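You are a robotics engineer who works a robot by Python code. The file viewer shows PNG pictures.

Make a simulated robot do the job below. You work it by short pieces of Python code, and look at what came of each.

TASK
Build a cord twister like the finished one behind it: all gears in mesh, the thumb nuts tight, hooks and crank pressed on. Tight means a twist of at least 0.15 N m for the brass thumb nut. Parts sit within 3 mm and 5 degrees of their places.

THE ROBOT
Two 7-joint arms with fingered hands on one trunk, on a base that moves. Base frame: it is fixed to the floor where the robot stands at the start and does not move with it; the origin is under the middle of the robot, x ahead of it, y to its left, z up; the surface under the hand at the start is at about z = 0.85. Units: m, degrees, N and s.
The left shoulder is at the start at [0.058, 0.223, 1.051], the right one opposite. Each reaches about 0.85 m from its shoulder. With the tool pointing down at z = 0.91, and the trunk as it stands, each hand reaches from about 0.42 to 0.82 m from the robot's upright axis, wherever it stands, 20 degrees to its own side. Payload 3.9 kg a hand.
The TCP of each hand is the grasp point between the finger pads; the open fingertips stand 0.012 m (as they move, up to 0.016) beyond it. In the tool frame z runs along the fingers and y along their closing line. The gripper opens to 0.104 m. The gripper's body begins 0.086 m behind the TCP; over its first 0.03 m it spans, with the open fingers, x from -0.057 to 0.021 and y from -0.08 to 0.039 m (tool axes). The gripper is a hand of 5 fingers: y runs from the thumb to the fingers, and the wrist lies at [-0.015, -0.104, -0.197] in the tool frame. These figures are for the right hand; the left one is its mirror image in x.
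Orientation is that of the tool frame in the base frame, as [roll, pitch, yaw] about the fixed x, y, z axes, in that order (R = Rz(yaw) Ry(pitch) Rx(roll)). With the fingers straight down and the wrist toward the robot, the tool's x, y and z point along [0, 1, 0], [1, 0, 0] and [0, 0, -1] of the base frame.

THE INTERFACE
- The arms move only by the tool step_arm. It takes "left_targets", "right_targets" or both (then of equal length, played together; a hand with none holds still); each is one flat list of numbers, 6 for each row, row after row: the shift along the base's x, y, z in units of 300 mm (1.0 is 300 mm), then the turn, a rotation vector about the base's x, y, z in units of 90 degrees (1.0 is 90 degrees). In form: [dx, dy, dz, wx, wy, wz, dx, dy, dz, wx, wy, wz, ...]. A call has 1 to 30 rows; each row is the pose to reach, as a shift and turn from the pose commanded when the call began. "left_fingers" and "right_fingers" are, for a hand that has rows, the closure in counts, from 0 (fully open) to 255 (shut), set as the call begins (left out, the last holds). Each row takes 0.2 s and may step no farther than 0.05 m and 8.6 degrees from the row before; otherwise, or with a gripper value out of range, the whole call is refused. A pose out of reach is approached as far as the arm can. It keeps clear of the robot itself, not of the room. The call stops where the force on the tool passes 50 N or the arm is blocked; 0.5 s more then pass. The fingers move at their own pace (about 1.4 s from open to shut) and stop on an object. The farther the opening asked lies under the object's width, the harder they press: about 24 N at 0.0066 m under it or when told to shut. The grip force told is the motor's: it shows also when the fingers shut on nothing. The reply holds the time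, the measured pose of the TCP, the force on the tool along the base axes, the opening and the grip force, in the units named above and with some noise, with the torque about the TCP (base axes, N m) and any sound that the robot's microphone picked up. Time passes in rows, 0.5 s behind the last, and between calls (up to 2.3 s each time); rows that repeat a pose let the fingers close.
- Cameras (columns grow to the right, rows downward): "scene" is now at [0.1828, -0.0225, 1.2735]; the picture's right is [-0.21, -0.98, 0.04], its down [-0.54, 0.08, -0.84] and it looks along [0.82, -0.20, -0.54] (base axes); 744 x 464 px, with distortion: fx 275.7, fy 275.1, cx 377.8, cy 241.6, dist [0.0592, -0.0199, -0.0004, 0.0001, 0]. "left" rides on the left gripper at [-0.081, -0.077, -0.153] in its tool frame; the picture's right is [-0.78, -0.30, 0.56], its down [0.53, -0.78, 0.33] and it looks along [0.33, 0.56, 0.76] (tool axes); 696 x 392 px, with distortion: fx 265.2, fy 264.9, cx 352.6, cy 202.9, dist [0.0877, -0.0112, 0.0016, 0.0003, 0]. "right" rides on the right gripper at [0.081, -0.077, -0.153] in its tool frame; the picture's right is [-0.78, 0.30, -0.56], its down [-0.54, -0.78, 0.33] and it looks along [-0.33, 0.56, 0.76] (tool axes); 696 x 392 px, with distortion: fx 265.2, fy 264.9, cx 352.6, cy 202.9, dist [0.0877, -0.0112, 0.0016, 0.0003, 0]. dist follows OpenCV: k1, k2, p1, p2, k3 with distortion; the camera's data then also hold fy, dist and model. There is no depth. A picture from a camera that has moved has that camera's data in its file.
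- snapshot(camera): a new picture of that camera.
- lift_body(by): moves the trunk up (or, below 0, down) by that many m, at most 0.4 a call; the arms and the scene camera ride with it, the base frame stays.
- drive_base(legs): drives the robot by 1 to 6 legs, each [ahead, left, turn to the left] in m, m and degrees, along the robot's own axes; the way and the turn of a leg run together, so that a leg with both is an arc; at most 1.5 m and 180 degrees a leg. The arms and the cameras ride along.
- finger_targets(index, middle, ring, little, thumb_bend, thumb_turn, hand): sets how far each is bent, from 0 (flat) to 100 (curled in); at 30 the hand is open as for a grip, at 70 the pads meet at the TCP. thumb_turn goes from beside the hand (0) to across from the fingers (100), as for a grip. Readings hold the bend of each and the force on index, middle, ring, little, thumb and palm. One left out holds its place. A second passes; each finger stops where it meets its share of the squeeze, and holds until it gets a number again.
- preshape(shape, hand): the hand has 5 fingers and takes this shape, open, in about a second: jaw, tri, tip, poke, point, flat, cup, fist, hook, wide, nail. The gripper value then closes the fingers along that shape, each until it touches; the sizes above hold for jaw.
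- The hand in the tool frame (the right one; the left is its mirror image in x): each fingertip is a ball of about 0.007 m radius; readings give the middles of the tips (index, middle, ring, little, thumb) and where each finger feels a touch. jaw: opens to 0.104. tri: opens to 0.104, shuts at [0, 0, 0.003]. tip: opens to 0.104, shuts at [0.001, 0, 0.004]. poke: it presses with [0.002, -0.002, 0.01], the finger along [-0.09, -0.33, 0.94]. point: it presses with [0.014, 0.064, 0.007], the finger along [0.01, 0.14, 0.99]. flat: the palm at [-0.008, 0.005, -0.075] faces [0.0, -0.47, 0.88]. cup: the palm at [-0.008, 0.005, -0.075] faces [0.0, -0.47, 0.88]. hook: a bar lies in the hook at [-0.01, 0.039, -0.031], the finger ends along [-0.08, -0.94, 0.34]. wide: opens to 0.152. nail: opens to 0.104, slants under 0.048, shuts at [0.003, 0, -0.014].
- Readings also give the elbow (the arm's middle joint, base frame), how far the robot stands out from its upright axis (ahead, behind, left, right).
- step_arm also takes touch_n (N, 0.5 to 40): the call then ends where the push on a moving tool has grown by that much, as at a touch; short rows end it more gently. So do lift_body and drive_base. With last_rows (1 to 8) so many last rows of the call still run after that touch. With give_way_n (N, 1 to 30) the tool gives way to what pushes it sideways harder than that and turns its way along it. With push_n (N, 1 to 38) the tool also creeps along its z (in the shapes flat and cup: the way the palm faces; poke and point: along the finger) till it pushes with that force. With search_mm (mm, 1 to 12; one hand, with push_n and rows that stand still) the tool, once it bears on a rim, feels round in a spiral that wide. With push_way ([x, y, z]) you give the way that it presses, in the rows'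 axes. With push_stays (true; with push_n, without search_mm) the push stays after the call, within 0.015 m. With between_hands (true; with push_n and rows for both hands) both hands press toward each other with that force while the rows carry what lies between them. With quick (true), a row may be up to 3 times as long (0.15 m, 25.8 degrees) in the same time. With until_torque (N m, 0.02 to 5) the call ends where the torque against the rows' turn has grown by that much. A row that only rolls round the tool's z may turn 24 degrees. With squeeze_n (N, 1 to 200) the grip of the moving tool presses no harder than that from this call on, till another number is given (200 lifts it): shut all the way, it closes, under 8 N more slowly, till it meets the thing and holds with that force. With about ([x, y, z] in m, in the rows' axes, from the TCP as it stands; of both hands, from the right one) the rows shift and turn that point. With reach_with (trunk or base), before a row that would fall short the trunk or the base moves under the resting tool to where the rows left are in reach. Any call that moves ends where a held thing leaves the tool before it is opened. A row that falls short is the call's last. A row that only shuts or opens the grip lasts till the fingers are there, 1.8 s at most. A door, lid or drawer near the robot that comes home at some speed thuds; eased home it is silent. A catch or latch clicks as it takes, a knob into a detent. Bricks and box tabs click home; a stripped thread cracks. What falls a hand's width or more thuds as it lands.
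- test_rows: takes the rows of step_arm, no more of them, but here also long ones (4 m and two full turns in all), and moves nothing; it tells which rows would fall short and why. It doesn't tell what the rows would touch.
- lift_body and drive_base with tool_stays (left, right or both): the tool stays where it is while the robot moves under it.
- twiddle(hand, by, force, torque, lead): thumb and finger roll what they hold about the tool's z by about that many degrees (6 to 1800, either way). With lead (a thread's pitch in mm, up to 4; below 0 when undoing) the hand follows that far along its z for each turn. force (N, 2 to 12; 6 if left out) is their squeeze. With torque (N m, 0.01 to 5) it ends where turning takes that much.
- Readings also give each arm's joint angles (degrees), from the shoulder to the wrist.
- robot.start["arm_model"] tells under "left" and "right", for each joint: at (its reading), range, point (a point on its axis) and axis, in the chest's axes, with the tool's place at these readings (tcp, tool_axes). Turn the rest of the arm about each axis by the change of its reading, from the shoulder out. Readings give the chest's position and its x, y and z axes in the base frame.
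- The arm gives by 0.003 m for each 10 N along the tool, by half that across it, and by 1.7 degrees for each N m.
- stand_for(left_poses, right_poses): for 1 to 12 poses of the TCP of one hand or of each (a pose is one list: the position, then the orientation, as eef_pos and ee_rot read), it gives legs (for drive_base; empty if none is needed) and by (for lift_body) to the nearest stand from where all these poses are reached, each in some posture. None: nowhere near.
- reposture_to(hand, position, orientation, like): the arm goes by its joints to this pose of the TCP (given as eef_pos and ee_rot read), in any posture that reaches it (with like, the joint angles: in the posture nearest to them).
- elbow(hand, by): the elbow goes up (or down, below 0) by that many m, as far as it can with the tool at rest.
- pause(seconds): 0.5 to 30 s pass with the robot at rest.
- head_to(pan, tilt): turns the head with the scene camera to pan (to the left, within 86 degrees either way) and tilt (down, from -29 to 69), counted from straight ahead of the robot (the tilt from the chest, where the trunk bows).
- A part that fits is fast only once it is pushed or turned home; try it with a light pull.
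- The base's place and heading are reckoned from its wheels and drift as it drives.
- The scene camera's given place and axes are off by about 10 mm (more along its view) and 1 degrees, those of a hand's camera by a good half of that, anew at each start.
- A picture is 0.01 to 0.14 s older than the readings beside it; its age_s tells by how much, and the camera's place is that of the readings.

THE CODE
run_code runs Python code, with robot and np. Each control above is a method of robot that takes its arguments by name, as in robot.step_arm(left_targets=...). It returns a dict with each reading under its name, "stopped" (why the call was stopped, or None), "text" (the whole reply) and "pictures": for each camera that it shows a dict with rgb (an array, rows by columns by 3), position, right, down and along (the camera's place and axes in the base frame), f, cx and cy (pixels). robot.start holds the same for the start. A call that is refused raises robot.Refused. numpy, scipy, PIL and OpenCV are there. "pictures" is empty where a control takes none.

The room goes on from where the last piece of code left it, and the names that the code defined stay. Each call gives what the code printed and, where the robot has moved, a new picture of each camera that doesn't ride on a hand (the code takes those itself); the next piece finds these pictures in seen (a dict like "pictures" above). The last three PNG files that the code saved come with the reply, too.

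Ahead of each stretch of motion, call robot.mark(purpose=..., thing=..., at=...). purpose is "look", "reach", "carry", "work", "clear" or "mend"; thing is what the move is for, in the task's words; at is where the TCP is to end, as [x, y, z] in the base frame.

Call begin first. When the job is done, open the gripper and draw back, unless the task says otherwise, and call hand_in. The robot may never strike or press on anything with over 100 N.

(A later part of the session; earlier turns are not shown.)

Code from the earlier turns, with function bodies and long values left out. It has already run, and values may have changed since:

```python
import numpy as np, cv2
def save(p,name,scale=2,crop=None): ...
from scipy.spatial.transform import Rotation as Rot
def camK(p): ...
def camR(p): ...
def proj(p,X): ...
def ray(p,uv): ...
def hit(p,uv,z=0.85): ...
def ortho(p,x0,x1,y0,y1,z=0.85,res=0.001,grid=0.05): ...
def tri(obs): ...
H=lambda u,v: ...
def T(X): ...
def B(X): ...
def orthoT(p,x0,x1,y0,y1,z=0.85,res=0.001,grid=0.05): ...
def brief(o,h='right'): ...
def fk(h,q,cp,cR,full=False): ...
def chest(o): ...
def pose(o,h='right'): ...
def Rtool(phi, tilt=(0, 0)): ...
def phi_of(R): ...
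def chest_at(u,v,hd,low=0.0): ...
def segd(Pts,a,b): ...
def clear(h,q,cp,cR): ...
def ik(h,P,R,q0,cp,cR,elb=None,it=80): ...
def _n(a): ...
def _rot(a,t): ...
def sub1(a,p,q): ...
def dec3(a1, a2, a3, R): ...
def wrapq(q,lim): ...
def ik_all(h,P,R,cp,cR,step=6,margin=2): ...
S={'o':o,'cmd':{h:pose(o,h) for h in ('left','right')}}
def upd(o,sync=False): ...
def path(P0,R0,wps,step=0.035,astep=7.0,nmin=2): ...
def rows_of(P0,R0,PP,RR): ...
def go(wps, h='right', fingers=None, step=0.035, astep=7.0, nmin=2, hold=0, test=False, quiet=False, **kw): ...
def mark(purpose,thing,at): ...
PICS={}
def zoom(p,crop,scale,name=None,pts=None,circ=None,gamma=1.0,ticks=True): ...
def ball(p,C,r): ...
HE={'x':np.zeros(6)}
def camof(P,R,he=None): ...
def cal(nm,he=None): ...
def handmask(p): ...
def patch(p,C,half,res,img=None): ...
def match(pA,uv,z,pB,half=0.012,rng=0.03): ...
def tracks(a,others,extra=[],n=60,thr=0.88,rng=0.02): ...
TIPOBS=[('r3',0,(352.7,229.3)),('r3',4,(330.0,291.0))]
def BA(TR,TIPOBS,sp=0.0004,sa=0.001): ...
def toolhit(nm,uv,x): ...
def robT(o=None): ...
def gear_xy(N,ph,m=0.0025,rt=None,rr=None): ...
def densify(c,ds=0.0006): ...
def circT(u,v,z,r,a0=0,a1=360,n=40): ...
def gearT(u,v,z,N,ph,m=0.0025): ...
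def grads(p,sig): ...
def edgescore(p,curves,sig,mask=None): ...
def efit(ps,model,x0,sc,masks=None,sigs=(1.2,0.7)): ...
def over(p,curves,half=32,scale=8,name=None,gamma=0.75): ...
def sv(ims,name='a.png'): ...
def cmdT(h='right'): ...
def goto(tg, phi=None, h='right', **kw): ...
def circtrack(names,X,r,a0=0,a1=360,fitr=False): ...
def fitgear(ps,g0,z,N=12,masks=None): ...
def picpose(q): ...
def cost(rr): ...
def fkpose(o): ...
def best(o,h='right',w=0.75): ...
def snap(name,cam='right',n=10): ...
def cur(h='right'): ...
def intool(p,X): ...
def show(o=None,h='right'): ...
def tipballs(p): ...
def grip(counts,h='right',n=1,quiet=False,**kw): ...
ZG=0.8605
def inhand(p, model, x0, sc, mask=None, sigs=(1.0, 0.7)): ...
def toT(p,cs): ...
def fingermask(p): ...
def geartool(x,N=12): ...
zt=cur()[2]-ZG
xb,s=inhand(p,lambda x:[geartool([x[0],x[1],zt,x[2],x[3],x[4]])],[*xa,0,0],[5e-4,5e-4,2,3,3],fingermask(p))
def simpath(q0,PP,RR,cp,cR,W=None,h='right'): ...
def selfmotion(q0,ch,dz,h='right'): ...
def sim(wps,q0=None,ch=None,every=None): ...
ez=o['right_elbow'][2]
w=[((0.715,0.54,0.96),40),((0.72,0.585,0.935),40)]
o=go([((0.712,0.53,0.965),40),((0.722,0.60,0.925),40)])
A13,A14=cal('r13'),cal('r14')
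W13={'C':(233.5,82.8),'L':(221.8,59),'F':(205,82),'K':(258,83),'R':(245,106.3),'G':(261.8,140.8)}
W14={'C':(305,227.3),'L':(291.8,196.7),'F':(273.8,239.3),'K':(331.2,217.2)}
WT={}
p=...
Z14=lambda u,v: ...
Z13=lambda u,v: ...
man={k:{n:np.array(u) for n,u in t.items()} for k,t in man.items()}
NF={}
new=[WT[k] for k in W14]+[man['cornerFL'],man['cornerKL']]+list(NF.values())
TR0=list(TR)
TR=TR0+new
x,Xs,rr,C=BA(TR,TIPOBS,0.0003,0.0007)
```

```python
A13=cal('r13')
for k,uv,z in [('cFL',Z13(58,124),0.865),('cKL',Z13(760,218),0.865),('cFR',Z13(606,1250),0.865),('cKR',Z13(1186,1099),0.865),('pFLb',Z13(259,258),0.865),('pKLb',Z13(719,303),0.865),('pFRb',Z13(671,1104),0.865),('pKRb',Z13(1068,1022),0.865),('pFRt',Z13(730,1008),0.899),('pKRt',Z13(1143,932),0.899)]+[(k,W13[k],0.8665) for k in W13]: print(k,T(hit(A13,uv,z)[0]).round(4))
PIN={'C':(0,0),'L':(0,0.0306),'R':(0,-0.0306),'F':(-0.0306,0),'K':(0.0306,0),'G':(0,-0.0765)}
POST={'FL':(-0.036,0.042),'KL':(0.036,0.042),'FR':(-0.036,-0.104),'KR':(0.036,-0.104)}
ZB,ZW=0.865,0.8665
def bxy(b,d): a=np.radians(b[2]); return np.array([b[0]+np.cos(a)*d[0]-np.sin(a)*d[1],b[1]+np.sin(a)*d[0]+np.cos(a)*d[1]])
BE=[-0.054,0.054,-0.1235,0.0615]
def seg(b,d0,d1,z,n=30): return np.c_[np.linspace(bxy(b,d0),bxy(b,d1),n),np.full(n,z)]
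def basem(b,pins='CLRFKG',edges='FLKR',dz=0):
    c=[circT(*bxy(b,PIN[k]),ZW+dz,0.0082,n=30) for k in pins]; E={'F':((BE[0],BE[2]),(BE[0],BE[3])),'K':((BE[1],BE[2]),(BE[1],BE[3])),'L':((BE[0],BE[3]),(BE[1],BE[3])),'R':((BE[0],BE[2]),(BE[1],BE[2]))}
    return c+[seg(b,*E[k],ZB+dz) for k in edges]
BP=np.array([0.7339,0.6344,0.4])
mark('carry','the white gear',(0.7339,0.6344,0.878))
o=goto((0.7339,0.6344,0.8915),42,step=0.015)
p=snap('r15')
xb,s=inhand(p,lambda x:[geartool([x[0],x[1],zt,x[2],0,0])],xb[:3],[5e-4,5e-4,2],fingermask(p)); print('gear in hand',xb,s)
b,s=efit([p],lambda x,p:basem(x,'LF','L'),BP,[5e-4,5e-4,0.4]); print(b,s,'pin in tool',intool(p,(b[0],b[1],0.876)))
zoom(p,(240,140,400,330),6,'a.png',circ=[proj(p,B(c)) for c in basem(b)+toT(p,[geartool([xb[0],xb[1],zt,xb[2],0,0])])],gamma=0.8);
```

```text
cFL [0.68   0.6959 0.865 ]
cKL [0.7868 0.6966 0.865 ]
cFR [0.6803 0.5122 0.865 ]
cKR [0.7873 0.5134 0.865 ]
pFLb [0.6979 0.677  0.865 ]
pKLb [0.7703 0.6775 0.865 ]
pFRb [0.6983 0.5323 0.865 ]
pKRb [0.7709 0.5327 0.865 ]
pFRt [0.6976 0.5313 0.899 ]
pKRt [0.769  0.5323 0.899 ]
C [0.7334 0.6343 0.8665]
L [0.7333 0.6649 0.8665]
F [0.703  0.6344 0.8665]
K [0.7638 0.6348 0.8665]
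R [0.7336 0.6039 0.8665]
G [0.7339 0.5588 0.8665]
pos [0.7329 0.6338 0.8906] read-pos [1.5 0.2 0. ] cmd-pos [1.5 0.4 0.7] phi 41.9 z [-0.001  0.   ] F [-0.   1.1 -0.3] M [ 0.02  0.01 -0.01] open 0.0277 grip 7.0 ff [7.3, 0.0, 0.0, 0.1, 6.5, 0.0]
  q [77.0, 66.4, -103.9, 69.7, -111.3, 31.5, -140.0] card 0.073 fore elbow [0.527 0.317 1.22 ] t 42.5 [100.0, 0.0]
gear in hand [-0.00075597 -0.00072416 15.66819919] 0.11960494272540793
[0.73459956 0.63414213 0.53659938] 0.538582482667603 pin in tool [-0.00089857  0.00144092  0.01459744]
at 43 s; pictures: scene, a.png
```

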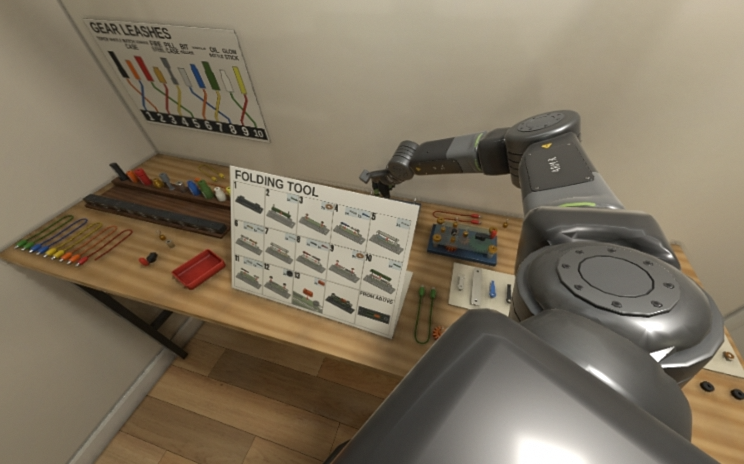

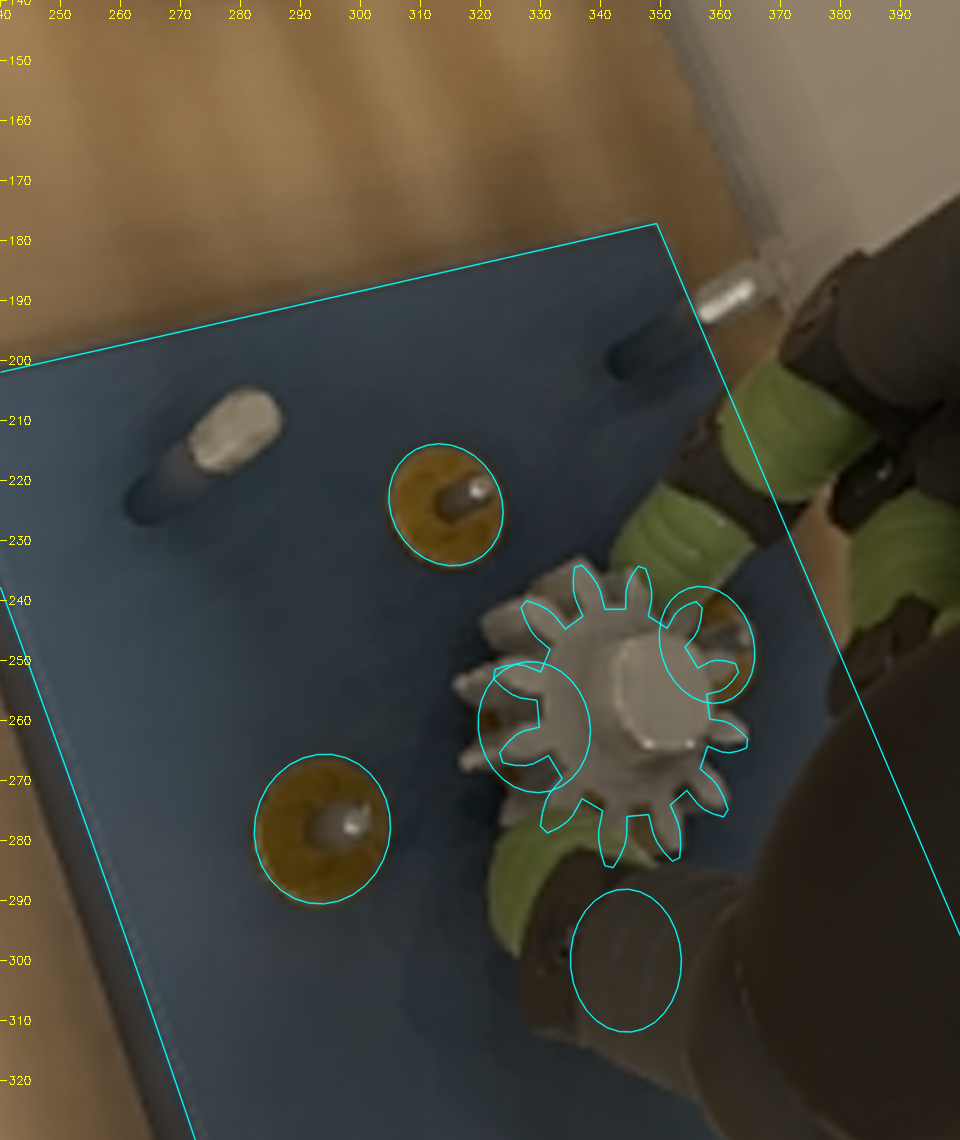

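```python
BP=b.copy(); POST={'FL':(-0.036,0.0425),'KL':(0.036,0.0425),'FR':(-0.036,-0.102),'KR':(0.036,-0.102)}; BE=[-0.0537,0.0535,-0.122,0.0617]
def tcp_for(target_xy,off_tool,R=None):
    R=best(S['o'])[1] if R is None else R
    return np.array(target_xy[:2])-T(R@np.array([off_tool[0],off_tool[1],off_tool[2] if len(off_tool)>2 else 0]))[:2]
tg=tcp_for(b,(-0.0003,-0.0005)); print(tg)
o=goto((*tg,0.8885),None,step=0.003,touch_n=3)
if not o['stopped']:
    mark('carry','the white gear',(*tg,0.8775))
    c=cur(); off=cmdT()-c
    o=go([(np.r_[tg,0.887]+off,None),(np.r_[tg,0.876]+off,None)],step=0.003,touch_n=3)
print(o['right_fingertips'],o.get('right_touch'))
p=snap('r16'); zoom(p,(270,170,400,320),6,'a.png',circ=[proj(p,B(c)) for c in basem(b)],gamma=0.8);
```

```text
[0.73477166 0.63469925]
pos [0.7327 0.6357 0.8881] read-pos [ 0.8  0.2 -0.6] cmd-pos [ 3.5 -0.7  1.1] phi 41.9 z [-0.  0.] F [ 0.7 -0.7  1.1] M [ 0.04 -0.03  0.  ] open 0.0273 grip 7.1 ff [7.0, 0.0, 0.0, 0.1, 7.2, 0.0]
  q [76.7, 65.9, -103.9, 69.1, -111.2, 31.2, -140.1] card 0.071 fore elbow [0.527 0.32  1.218] t 43.4 [100.0, 0.0]
pos [0.7349 0.6353 0.8884] read-pos [ 1.  -0.3 -1.9] cmd-pos [ 1.  -0.3 -1.9] phi 41.9 z [-0.001  0.002] F [-0.8  0.4  1. ] M [ 0.    0.01 -0.02] open 0.0267 grip 7.3 ff [7.4, 0.0, 0.1, 0.1, 8.2, 0.0]
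  q [76.6, 65.8, -103.7, 68.5, -110.4, 31.0, -141.0] card 0.072 fore elbow [0.526 0.32  1.218] t 44.7 [100.0, 0.0]
  STOPPED: stopped in row 4 (right hand): the force on the tool changed by as much as was asked; the commanded pose now lies on the row's line, as far along as the tool got
[[0.0016, 0.0188, 0.0038], [-0.0092, -0.0024, -0.0585], [-0.0254, -0.0037, -0.0662], [-0.0364, -0.0054, -0.0703], [0.0002, -0.0221, 0.0032]] [[-0.001, 0.0164, 0.0043], None, None, None, [0.0004, -0.0179, 0.0024]]
at 45 s; pictures: scene, a.png
```

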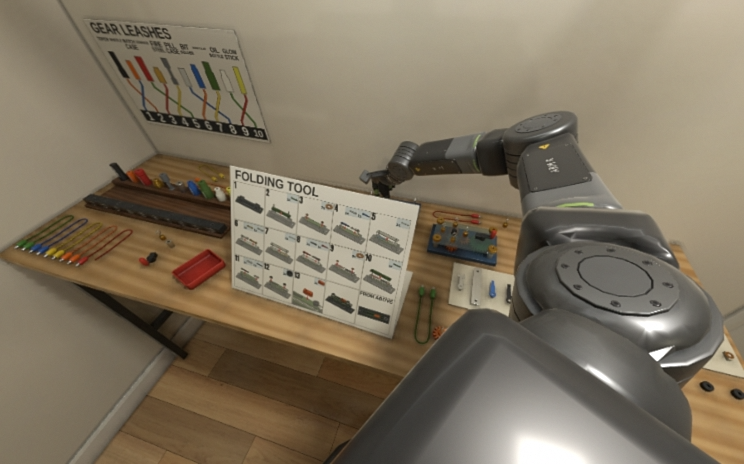

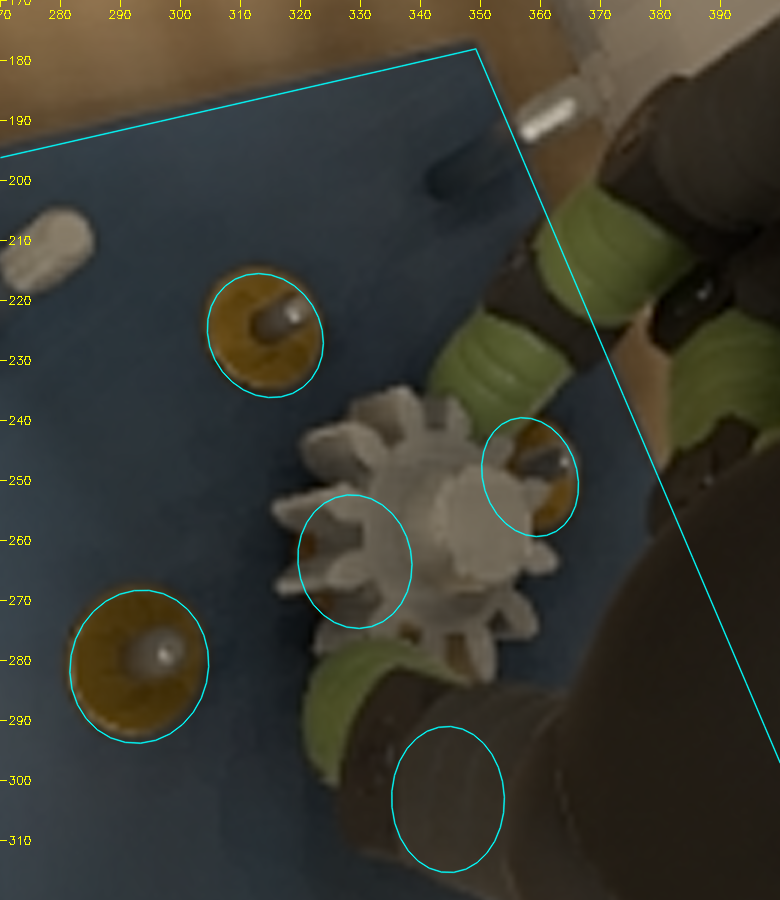

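```python
def gearbody(x,N=12,th=0.010,hub=(0.0075,0.0068),bottom=True,extra=None):
    # x: centre of top face in tool (3), phase, tilt x, tilt y ; tool z points down
    Rg=Rot.from_rotvec(np.radians([x[4],x[5],0])).as_matrix(); top=gearT(0,0,0,N,x[3]); cs=[top,circT(0,0,-hub[0],hub[1],n=60)]
    if bottom:
        bt=gearT(0,0,th,N,x[3]); r=np.hypot(bt[:,0],bt[:,1]); a=np.degrees(np.arctan2(bt[:,1],bt[:,0])); ok=(r>0.00125*N+0.0005)&(a>-75)&(a<15)
        idx=np.where(ok)[0]
        for part in np.split(idx,np.where(np.diff(idx)>1)[0]+1):
            if len(part)>3: cs.append(bt[part])
    return [c@Rg.T+x[:3] for c in cs]
ims=[]
for n in ('r11','r12','r15','r16'):
    p=cal(n); g_=p['f32']; m=1-cv2.dilate(((g_[...,1]>0.95*g_[...,0])&(g_[...,2]<0.6*g_[...,1])).astype(np.float32),np.ones((3,3)))
    x_,s=max([inhand(p,lambda x:gearbody([x[0],x[1],zt,x[2],x[3],x[4]]),[-0.0005,-0.0007,15.5,0,t0],[5e-4,5e-4,2,3,3],m,sigs=(0.8,0.6)) for t0 in (0,6,12)],key=lambda r:r[1])
    Rg=Rot.from_rotvec(np.radians([x_[3],x_[4],0])).as_matrix(); bore=np.r_[x_[:2],zt]+Rg@[0,0,0.01]
    print(n,x_.round(4),round(s,3),'bore',bore.round(4)); ims.append(over(p,toT(p,gearbody([x_[0],x_[1],zt,*x_[2:]])),30,7))
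    if n in('r15','r16'):
        b,s=efit([p],lambda x,p:basem(x,'LF','L'),BP,[5e-4,5e-4,0.4]); print('   base',b.round(4),'pin in tool',intool(p,(b[0],b[1],0.876)).round(4))
sv(ims)
```

```text
r11 [-0.0005 -0.0006 14.5254 -1.8656 -0.502 ] 0.495 bore [-0.0006 -0.0003  0.0111]
r12 [-0.0004 -0.0003 14.6443  0.0725  0.2993] 0.38 bore [-0.0003 -0.0003  0.0111]
r15 [-0.0006  0.0003 14.9998 -0.0447  0.3547] 0.572 bore [-0.0005  0.0003  0.0111]
   base [0.7346 0.6341 0.4526] pin in tool [-0.0009  0.0014  0.0146]
r16 [-0.0007 -0.0009 14.6063 -0.8871  5.1438] 0.563 bore [ 0.0002 -0.0007  0.0111]
   base [0.7346 0.6354 0.6227] pin in tool [ 0.0002 -0.0002  0.0124]
at 45 s; pictures: a.png
```

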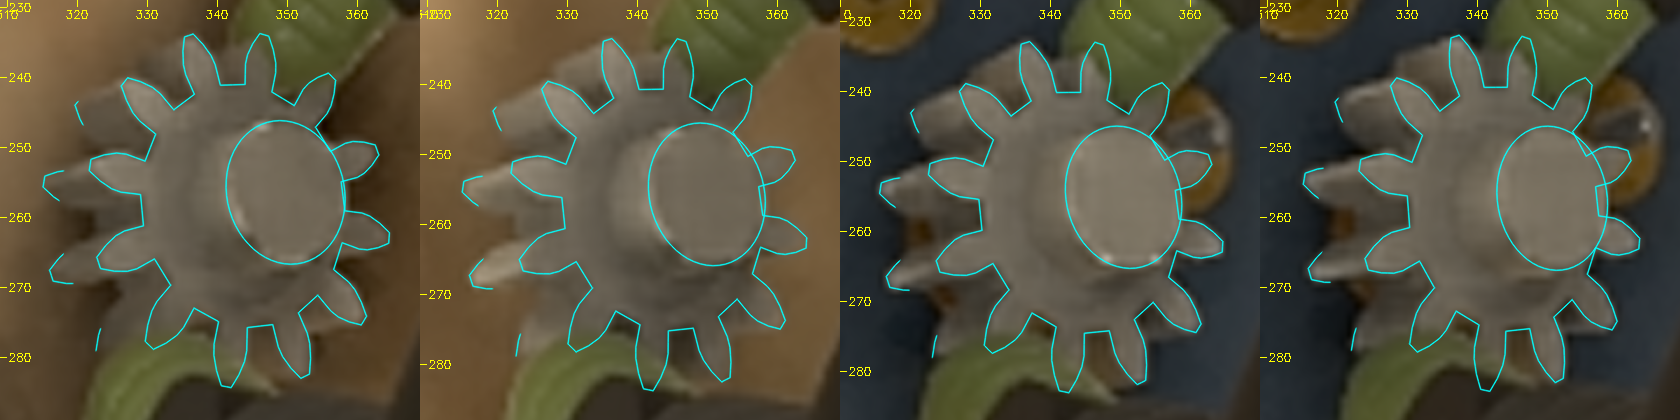

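```python
def toolrows(offs,h='right',rots=None):
    R=S['cmd'][h][1]; rots=rots if rots is not None else [0]*len(offs)
    return [float(x) for d,a in zip(offs,rots) for x in np.r_[R@np.array(d,float)/0.3,R[:,2]*a/90]]
def trel(offs,h='right',rots=None,fingers=None,quiet=False,**kw):
    a={h+'_targets':toolrows(offs,h,rots)}
    if fingers is not None: a[h+'_fingers']=int(fingers)
    P,R=S['cmd'][h]; o=robot.step_arm(**a,**kw); S['cmd'][h]=(P+R@np.array(offs[-1],float),R@_rot(np.array([0,0,1.]),np.radians(rots[-1] if rots is not None else 0)))
    upd(o,sync=any(k in kw for k in('push_n','give_way_n')))
    if not quiet: show(o,h)
    return o
mark('work','the white gear',(0.7345,0.6352,0.8775))
d=np.array([0.0011,-0.0007,0])
o=trel([d*0.35,d*0.7]+[d]*6,push_n=2.5)
print(o['right_fingertips'],o.get('right_touch'))
def whitecheck(n):
    p=cal(n); g_=p['f32']; m=1-cv2.dilate(((g_[...,1]>0.95*g_[...,0])&(g_[...,2]<0.6*g_[...,1])).astype(np.float32),np.ones((3,3)))
    x_,s=max([inhand(p,lambda x:gearbody([x[0],x[1],zt,x[2],x[3],x[4]]),[-0.0005,-0.0007,15.5,0,t0],[5e-4,5e-4,2,3,3],m,sigs=(0.8,0.6)) for t0 in (-6,0,6,12)],key=lambda r:r[1])
    Rg=Rot.from_rotvec(np.radians([x_[3],x_[4],0])).as_matrix(); bore=np.r_[x_[:2],zt]+Rg@[0,0,0.01]
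    b,s2=efit([p],lambda x,p:basem(x,'LF','L'),BP,[5e-4,5e-4,0.4])
    print(n,x_.round(4),round(s,3),'bore',bore.round(4),'base',b.round(4),'pin in tool',intool(p,(b[0],b[1],0.876)).round(4))
    zoom(p,(280,180,400,310),6,'a.png',circ=[proj(p,B(c)) for c in basem(b,'LFK','L')+toT(p,gearbody([x_[0],x_[1],zt,*x_[2:]]))],gamma=0.8)
p=snap('r17'); whitecheck('r17')
```

```text
pos [0.7337 0.6355 0.8843] read-pos [ 1.5  1.3 -0.9] cmd-pos [ 1.5  1.3 -0.9] phi 41.9 z [-0.001  0.002] F [-2.6 -0.8  0.7] M [ 0.03  0.01 -0.04] open 0.0284 grip 6.6 ff [7.1, 0.0, 0.0, 0.1, 9.0, 0.0]
  q [76.1, 65.6, -103.8, 68.4, -110.9, 30.6, -140.3] card 0.071 fore elbow [0.526 0.321 1.217] t 46.5 [100.0, 0.0]
[[0.0, 0.0196, 0.003], [-0.0092, -0.0024, -0.0585], [-0.0254, -0.0037, -0.0662], [-0.0364, -0.0054, -0.0703], [0.0002, -0.0221, 0.0032]] [[0.0001, 0.0163, 0.0041], None, None, None, [0.0003, -0.0172, 0.0028]]
r17 [-0.0011 -0.0002 16.2815 -0.3193  3.7068] 0.579 bore [-0.0004 -0.0002  0.0111] base [0.7344 0.6352 0.4626] pin in tool [-0.0007  0.0003  0.0083]
at 47 s; pictures: scene, a.png
```

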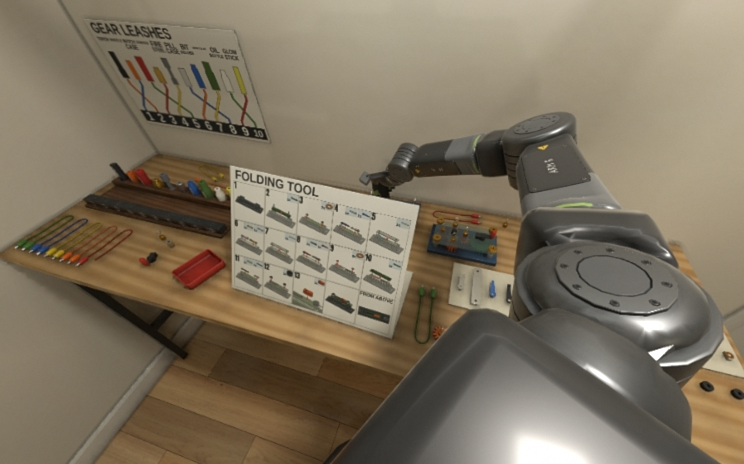

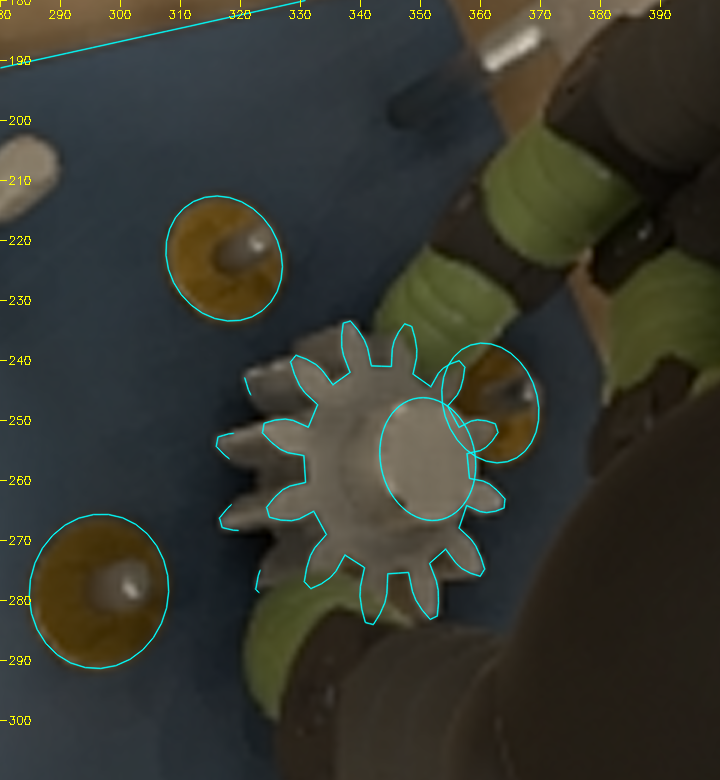

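```python
d=S['cmd']['right'][1].T@B([-0.0007,-0.0002,0])
o=trel([d*0.5]+[d]*8,push_n=3)
print(o['right_fingertips'],o.get('right_touch'))
p=snap('r18'); whitecheck('r18')
```

```text
pos [0.733  0.6352 0.8794] read-pos [ 0.5 -0.6  0.3] cmd-pos [ 0.5 -0.6  0.3] phi 41.9 z [-0.001  0.003] F [-1.9  0.7  2.2] M [-0.   -0.03 -0.03] open 0.0267 grip 6.9 ff [7.4, 0.0, 0.0, 0.1, 8.1, 0.1]
  q [75.5, 65.4, -103.8, 68.2, -111.2, 30.0, -139.9] card 0.07 fore elbow [0.527 0.322 1.214] t 48.5 [100.0, 0.0]
[[0.0008, 0.0201, 0.004], [-0.0092, -0.0024, -0.0585], [-0.0254, -0.0037, -0.0662], [-0.0364, -0.0054, -0.0703], [0.0001, -0.0207, 0.0026]] [[-0.0005, 0.017, 0.004], None, None, None, [-0.0002, -0.0164, 0.0026]]
r18 [-0.0005  0.0002 13.6617  0.6525  2.5852] 0.613 bore [-0.      0.0001  0.0111] base [0.7337 0.6351 0.5259] pin in tool [-0.0005  0.0005  0.0034]
at 49 s; pictures: scene, a.png
```

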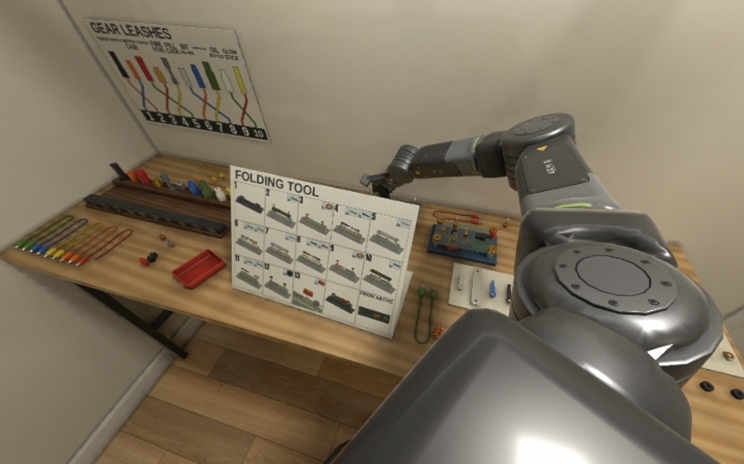

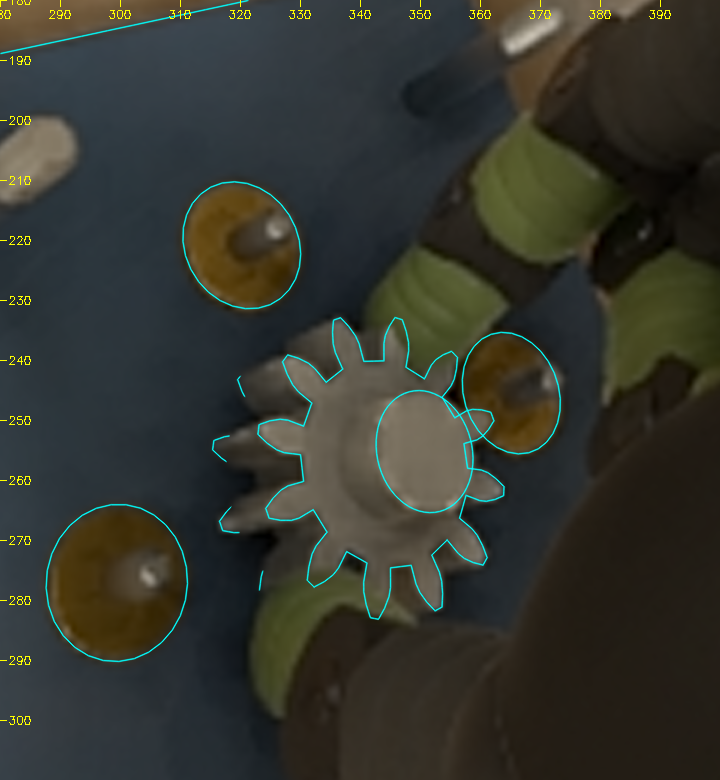

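```python
mark('clear','the white gear',(0.73,0.625,0.925))
o=grip(158,quiet=True); c=cur()
o=goto((c[0],c[1],0.915),None,step=0.012)
p=snap('r19')
def fitbase(p,pins,edges,b0=None,dz=0):
    return efit([p],lambda x,p:basem(x,pins,edges,dz),BP if b0 is None else b0,[6e-4,6e-4,0.4])
b,s=fitbase(p,'LFK','L'); print('base',b,s)
g,s=fitgear([p],b,0.877); print('white',g,s, efit([p],lambda x,p:[gearT(b[0],b[1],x[0],12,x[1])],[0.877,g[2]],[1e-3,2]))
WPH=g[2]
a=over(p,[gearT(g[0],g[1],0.877,12,g[2])]+basem(b,'LFK',''),45,6)
q=cal('r5'); g0=T(hit(q,(359,180),ZG)[0]); g1,s=fitgear([q],g0,ZG); print('or1',g1,s)
top=[(z,proj(q,B((g1[0],g1[1],z)))[0].round(1)) for z in (0.868,0.88,0.89,0.90)]; print(top)
sv([a,over(q,[gearT(g1[0],g1[1],ZG,12,g1[2])],27,10)])
```

```text
pos [0.7353 0.6334 0.9156] read-pos [ 0.3  0.8 -2. ] cmd-pos [-1.9  1.1  0.4] phi 41.9 z [0.    0.003] F [-0.7 -1.   0.1] M [-0.02 -0.01  0.01] open 0.0397 grip 0.1 ff [0.0, 0.0, 0.1, 0.0, 0.1, 0.1]
  q [79.3, 68.1, -102.3, 71.8, -110.6, 34.9, -141.8] card 0.081 fore elbow [0.528 0.308 1.228] t 51.6 [100.0, -10.0]
base [0.73573602 0.63434304 0.43437506] 0.5537994703708943
white [ 0.73578118  0.63390526 26.75597025] 0.8315125557119113 (array([ 0.87712873, 26.86005858]), 0.796977995855761)
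or1 [ 0.75378488  0.18112973 -7.61820493] 0.5954897836931772
[(0.868, array([365.1, 175.6])), (0.88, array([372.3, 170.7])), (0.89, array([378.8, 166.3])), (0.9, array([385.6, 161.7]))]
at 52 s; pictures: scene, a.png
```

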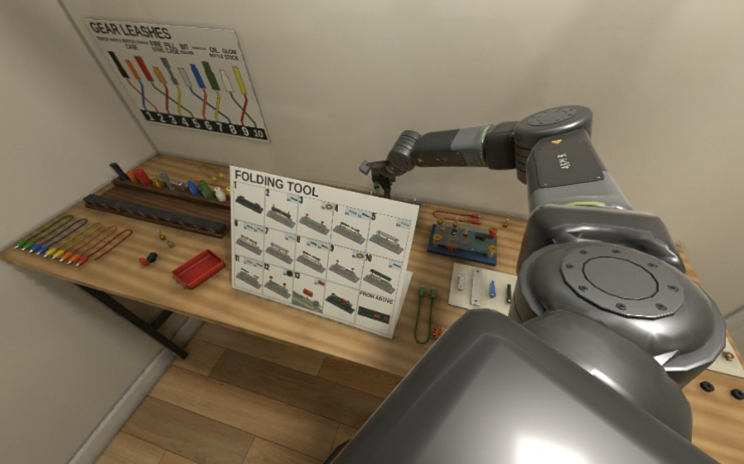

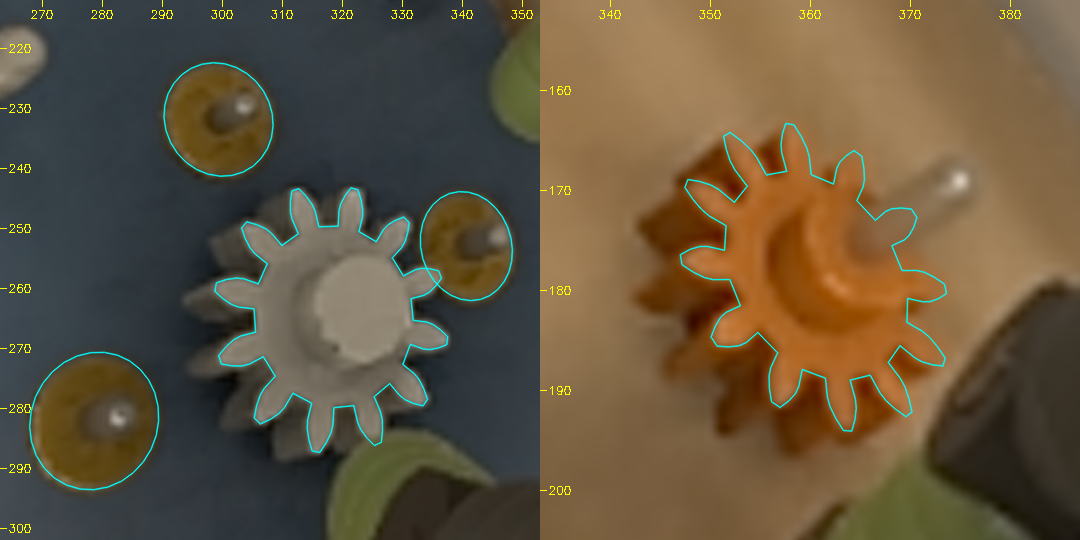

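```python
def counts(w): return int(round(np.interp(-w,[-0.104,-0.0453,-0.0351,0],[0,143,170,255])))
w=[((0.728,0.60,0.955),36),((0.722,0.42,0.968),25),((0.738,0.25,0.955),17),((0.7535,0.1815,0.902),15)]
q=sim(w)
mark('reach','an orange gear',(0.7538,0.1811,0.88))
o=go(w,fingers=counts(0.022))
p=snap('r20'); g,s=fitgear([p],g1,ZG); print(g,s,intool(p,(g[0],g[1],ZG)))
def shaftm(u,v,z0,z1,r,p):
    d=T(p['position'])[:2]-[u,v]; n=np.array([-d[1],d[0]])/np.linalg.norm(d)
    return [np.c_[np.tile(np.array([u,v])+s*r*n,(14,1)),np.linspace(z0,z1,14)] for s in (1,-1)]
zoom(p,(290,205,390,305),8,'a.png',circ=[proj(p,B(c)) for c in [gearT(g[0],g[1],ZG,12,g[2]),circT(g[0],g[1],0.868,0.0068),circT(g[0],g[1],0.885,0.003)]+shaftm(g[0],g[1],0.868,0.885,0.003,p)]+tipballs(p),gamma=0.7);
```

```text
end [  87.  116. -120.   77.  -87.   22. -171.] elbow [0.404 0.074 1.254] worst (0.084, 'fore') err 0.000 margin j7 1 min|q6| 22 maxdq 4
pos [0.7531 0.1808 0.9011] read-pos [ 0.7  0.1 -0.3] cmd-pos [0.4 0.7 0.9] phi 15.2 z [-0.004 -0.003] F [-0.5  0.2  0.4] M [-0.02 -0.01  0.01] open 0.0217 grip 0.0 ff [0.1, 0.1, 0.1, 0.0, 0.0, 0.0]
  q [86.5, 115.5, -119.7, 76.7, -86.0, 21.9, -171.5] card 0.278 cam elbow [0.405 0.074 1.254] t 56.0 [0.0, 0.0]
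[ 0.75260492  0.18053038 -8.20095509] 0.5137175719102609 [-0.00005917 -0.00038626  0.04062623]
at 56 s; pictures: scene, a.png
```

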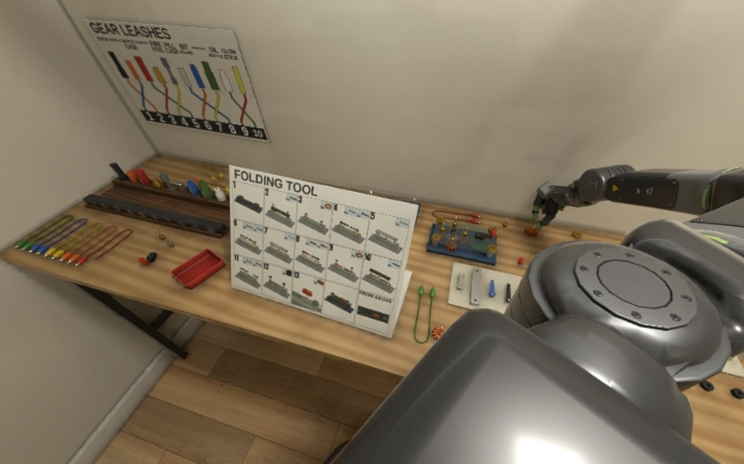

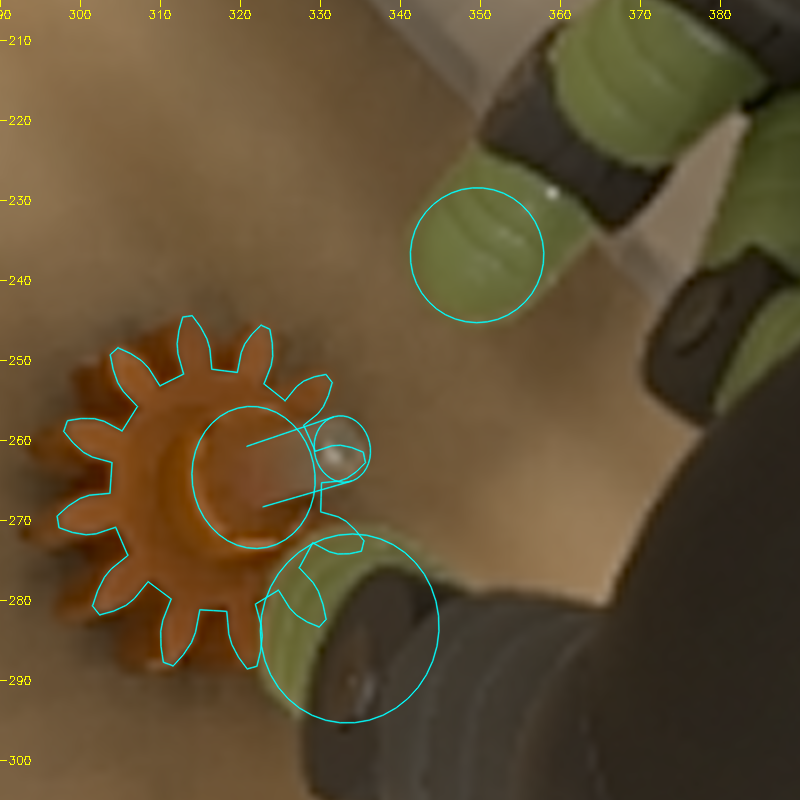

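```python
def rel(d,phi=None,**kw): return go([(cmdT()+np.array(d),phi)],**kw)
def toolvec(t): return T(best(S['o'])[1]@np.array(t,float))
d=toolvec([-0.00006,-0.0002,0]); d[2]=0.8805-cur()[2]
sim([(cur()+d,None)])
o=rel(d,step=0.007,touch_n=3)
p=snap('r21'); g,s=fitgear([p],g,ZG); t=intool(p,(g[0],g[1],ZG)); print(g,s,t)
def orgm(u,v,ph,p,z0=0.85,N=12): return [gearT(u,v,z0+0.0105,N,ph),circT(u,v,z0+0.018,0.0068),circT(u,v,z0+0.035,0.003)]+shaftm(u,v,z0+0.018,z0+0.035,0.003,p)
a=zoom(p,(295,210,385,305),7,circ=[proj(p,B(c)) for c in orgm(*g,p)],gamma=0.7)
if abs(t[0])<0.0013 and abs(t[1])<0.003 and not o['stopped']:
    o=grip(255,squeeze_n=10); print(o['right_fingertips'],o.get('right_touch'))
    p=snap('r22'); sv([a,zoom(p,(295,210,385,305),7,circ=[proj(p,B(c)) for c in orgm(*g,p)],gamma=0.7)])
else: sv([a])
```

```text
end [  96.  116. -127.   75.  -90.   23. -172.] elbow [0.403 0.074 1.231] worst (0.279, 'cam') err 0.000 margin j7 0 min|q6| 22 maxdq 4
pos [0.754  0.1806 0.8797] read-pos [ 1.  -0.  -0.9] cmd-pos [-0.7  0.7  1.7] phi 15.2 z [-0.004 -0.004] F [-0.7  0.5 -0.2] M [-0.05  0.04  0.  ] open 0.0217 grip 0.1 ff [0.0, 0.0, 0.1, 0.1, 0.1, 0.1]
  q [89.1, 113.8, -125.0, 74.6, -84.5, 19.1, -172.4] card 0.282 upper elbow [0.412 0.08  1.245] t 57.4 [0.0, 0.0]
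[ 0.75290882  0.17975203 21.61722472] 0.48473415451609786 [-0.00050342 -0.00123633  0.01921202]
pos [0.7544 0.181  0.8803] read-pos [ 0.7 -0.2 -1.2] cmd-pos [-1.1  0.4  1.1] phi 15.1 z [-0.003 -0.002] F [-0.1  0.1  0.3] M [0.02 0.01 0.  ] open 0.0002 grip 6.9 ff [0.0, 0.0, 0.0, 0.0, 0.0, 0.1]
  q [89.1, 113.8, -124.9, 74.6, -84.5, 19.1, -172.3] card 0.282 upper elbow [0.412 0.08  1.245] t 59.0 [0.0, 0.0]
[[0.004, 0.0002, 0.0026], [-0.0086, -0.0043, -0.0523], [-0.0246, -0.0071, -0.0613], [-0.0354, -0.0064, -0.0664], [-0.001, -0.0084, 0.0027]] None
at 59 s; pictures: scene, a.png
```

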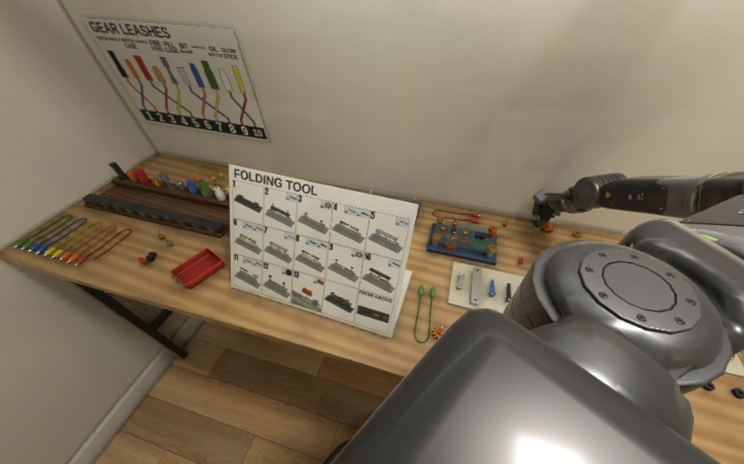

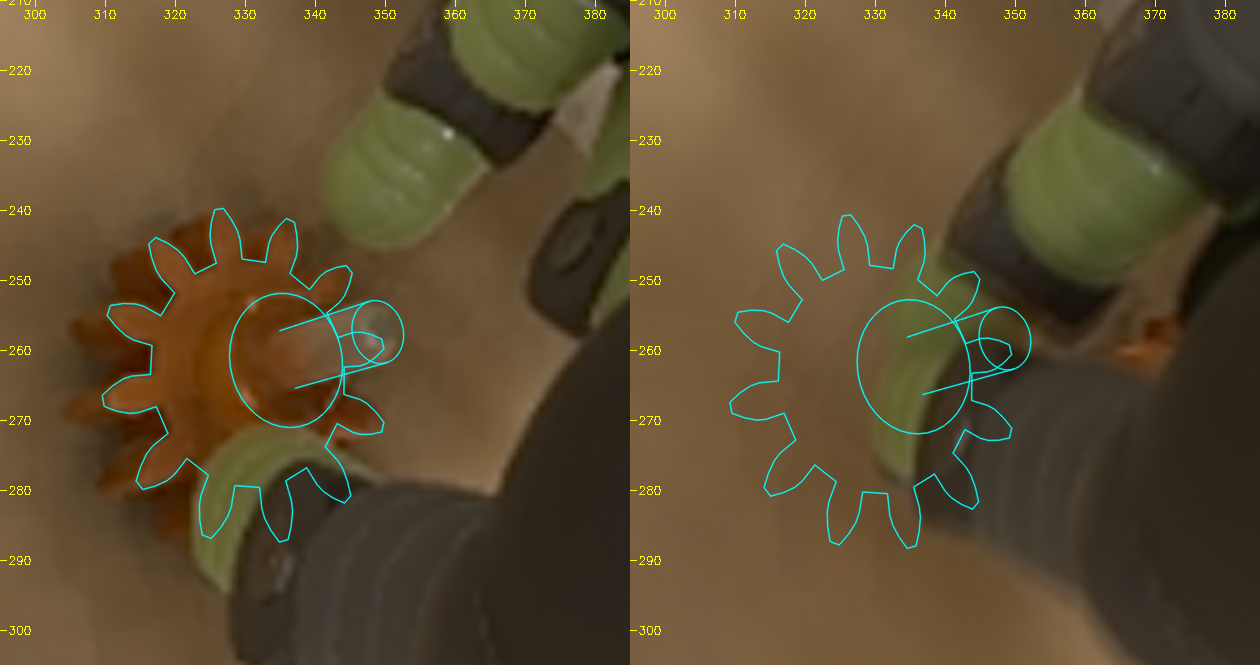

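```python
print(PICS['r21']['o']['right_fingertips'])
mark('mend','an orange gear',(0.745,0.165,0.91))
o=rel([-0.004,0,0.03],fingers=counts(0.045),step=0.012)
p=snap('r23'); zoom(p,(230,120,480,370),4,'a.png',gamma=0.7);
```

```text
[[-0.0005, 0.0174, 0.004], [-0.0081, -0.004, -0.0466], [-0.0251, -0.0068, -0.056], [-0.037, -0.0069, -0.0624], [0.0001, -0.0192, 0.0021]]
pos [0.7503 0.1813 0.9102] read-pos [ 0.7  1.5 -1.4] cmd-pos [-0.9  0.1  1.1] phi 15.1 z [-0.003 -0.001] F [1.1 0.1 0. ] M [ 0.01 -0.03 -0.02] open 0.0434 grip 0.0 ff [0.0, 0.0, 0.0, 0.0, 0.0, 0.0]
  q [84.5, 116.8, -116.7, 78.7, -87.3, 23.0, -170.1] card 0.275 cam elbow [0.4   0.07  1.259] t 60.9 [0.0, 0.0]
at 61 s; pictures: scene, a.png
```

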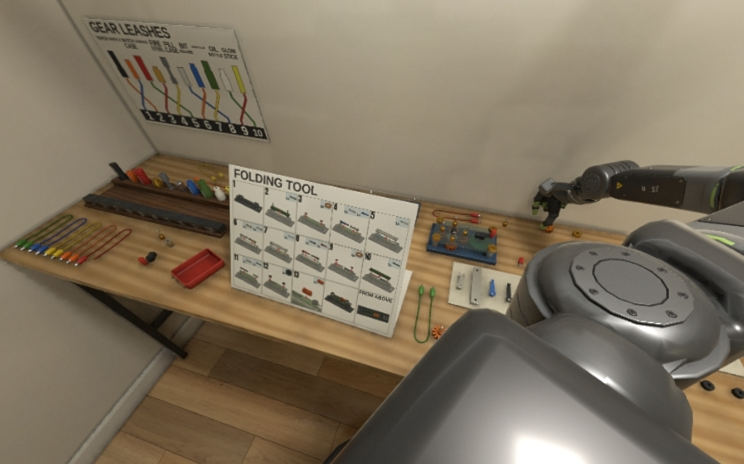

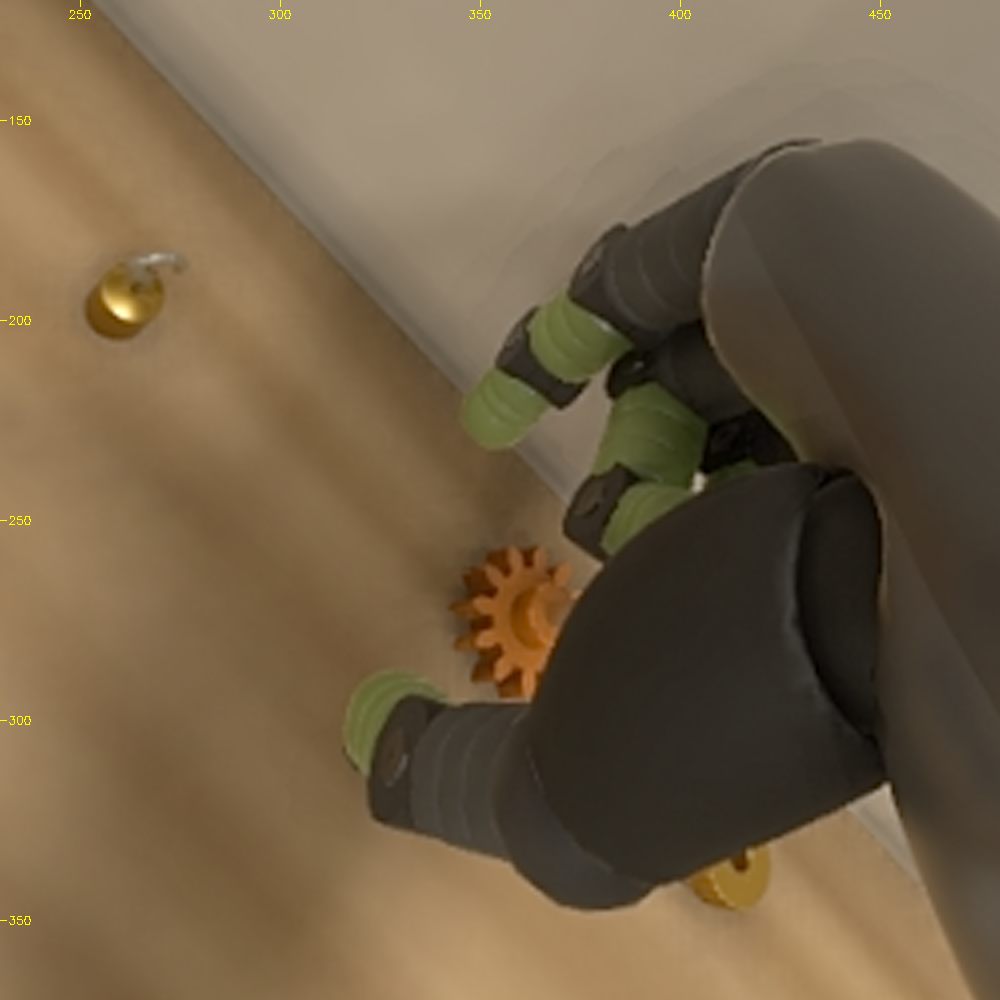

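```python
def darkmask(p):
    im=p['f32']; r,g_,b_=im[...,0],im[...,1],im[...,2]
    m=((g_>0.95*r)&(b_<0.6*g_))|((r<62)&(b_>0.5*r))
    return 1-cv2.dilate(m.astype(np.float32),np.ones((3,3)))
g0=T(hit(p,(363,274.5),ZG)[0]); g,s=fitgear([p],g0,ZG,masks=[darkmask(p)]); print(g0,g,s)
over(p,orgm(*g,p),30,9,'a.png')
n0=T(hit(p,(414,337),0.858)[0]); print('nut',n0)
for ph in (5,20,35,50): print(ph); sim([((g[0],g[1],0.90),ph),((g[0],g[1],0.862),ph)])
```

```text
[0.77938106 0.13799774 0.8605    ] [ 0.77944439  0.13747146 -2.32874744] 0.49269102825402206
nut [0.77342464 0.05766815 0.858     ]
5
  end [ 109.  115. -135.   63.  -93.   25. -168.] elbow [0.41  0.084 1.2  ] worst (0.278, 'upper') err 0.003 margin j7 1 min|q6| 23 maxdq 17
20
  end [  84.  115. -120.   75.  -87.   20. -172.] elbow [0.408 0.077 1.258] worst (0.28, 'cam') err 0.044 margin j7 0 min|q6| 20 maxdq 3
35
  end [  83.  113. -122.   78.  -95.   18. -175.] elbow [0.414 0.081 1.258] worst (0.273, 'cam') err 0.056 margin j7 -3 min|q6| 18 maxdq 6
50
  end [  83.  113. -124.   82. -104.   15. -176.] elbow [0.414 0.082 1.257] worst (0.26, 'cam') err 0.067 margin j7 -4 min|q6| 15 maxdq 12
at 61 s; pictures: a.png
```

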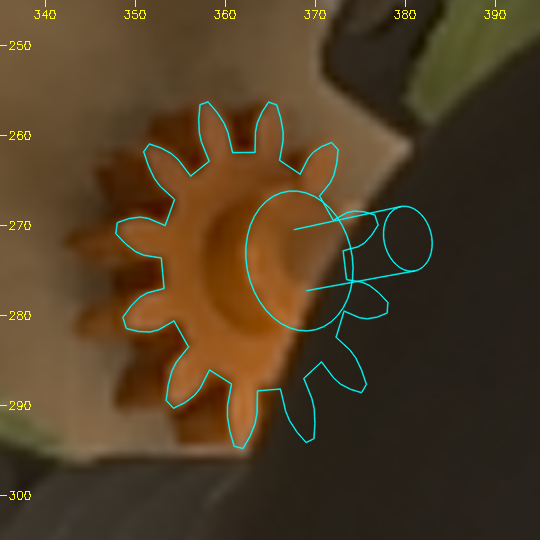

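```python
mark('mend','an orange gear',(g[0],g[1],0.88))
o=go([(np.array([g[0]-0.0005,g[1],0.902])+cmdT()-cur(),5)],fingers=counts(0.019),step=0.008,astep=2,touch_n=2.5)
print(o['right_fingertips'],o.get('right_touch'))
p=snap('r24'); g,s=fitgear([p],g,ZG,masks=[darkmask(p)]); t=intool(p,(g[0],g[1],ZG)); print(g,s,t)
zoom(p,(250,130,470,340),4.5,'a.png',circ=[proj(p,B(c)) for c in orgm(*g,p)],gamma=0.7);
```

```text
pos [0.7771 0.1384 0.9014] read-pos [ 0.7  0.7 -0.9] cmd-pos [ 0.7  0.7 -0.9] phi 5.9 z [-0.003 -0.003] F [-1.8  0.1 -0.5] M [-0.   -0.16  0.  ] open 0.0163 grip 0.1 ff [0.0, 2.9, 0.1, 0.0, 0.0, 0.0]
  q [89.1, 113.3, -122.7, 67.6, -83.8, 22.9, -168.3] card 0.284 upper elbow [0.413 0.081 1.249] t 63.8 [0.0, 0.0]
  STOPPED: stopped in row 9 (right hand): the force on the tool changed by as much as was asked; the commanded pose now lies on the row's line, as far along as the tool got
[[0.0015, 0.0155, 0.004], [-0.0086, -0.0043, -0.0472], [-0.0251, -0.0073, -0.0558], [-0.036, -0.0081, -0.0619], [-0.0005, -0.0185, 0.0023]] [None, [-0.0089, 0.0378, -0.0529], None, None, None]
[0.77976276 0.13681781 3.17949649] 0.39032942474144905 [-0.00173362  0.00262608  0.04089938]
at 64 s; pictures: scene, a.png
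```

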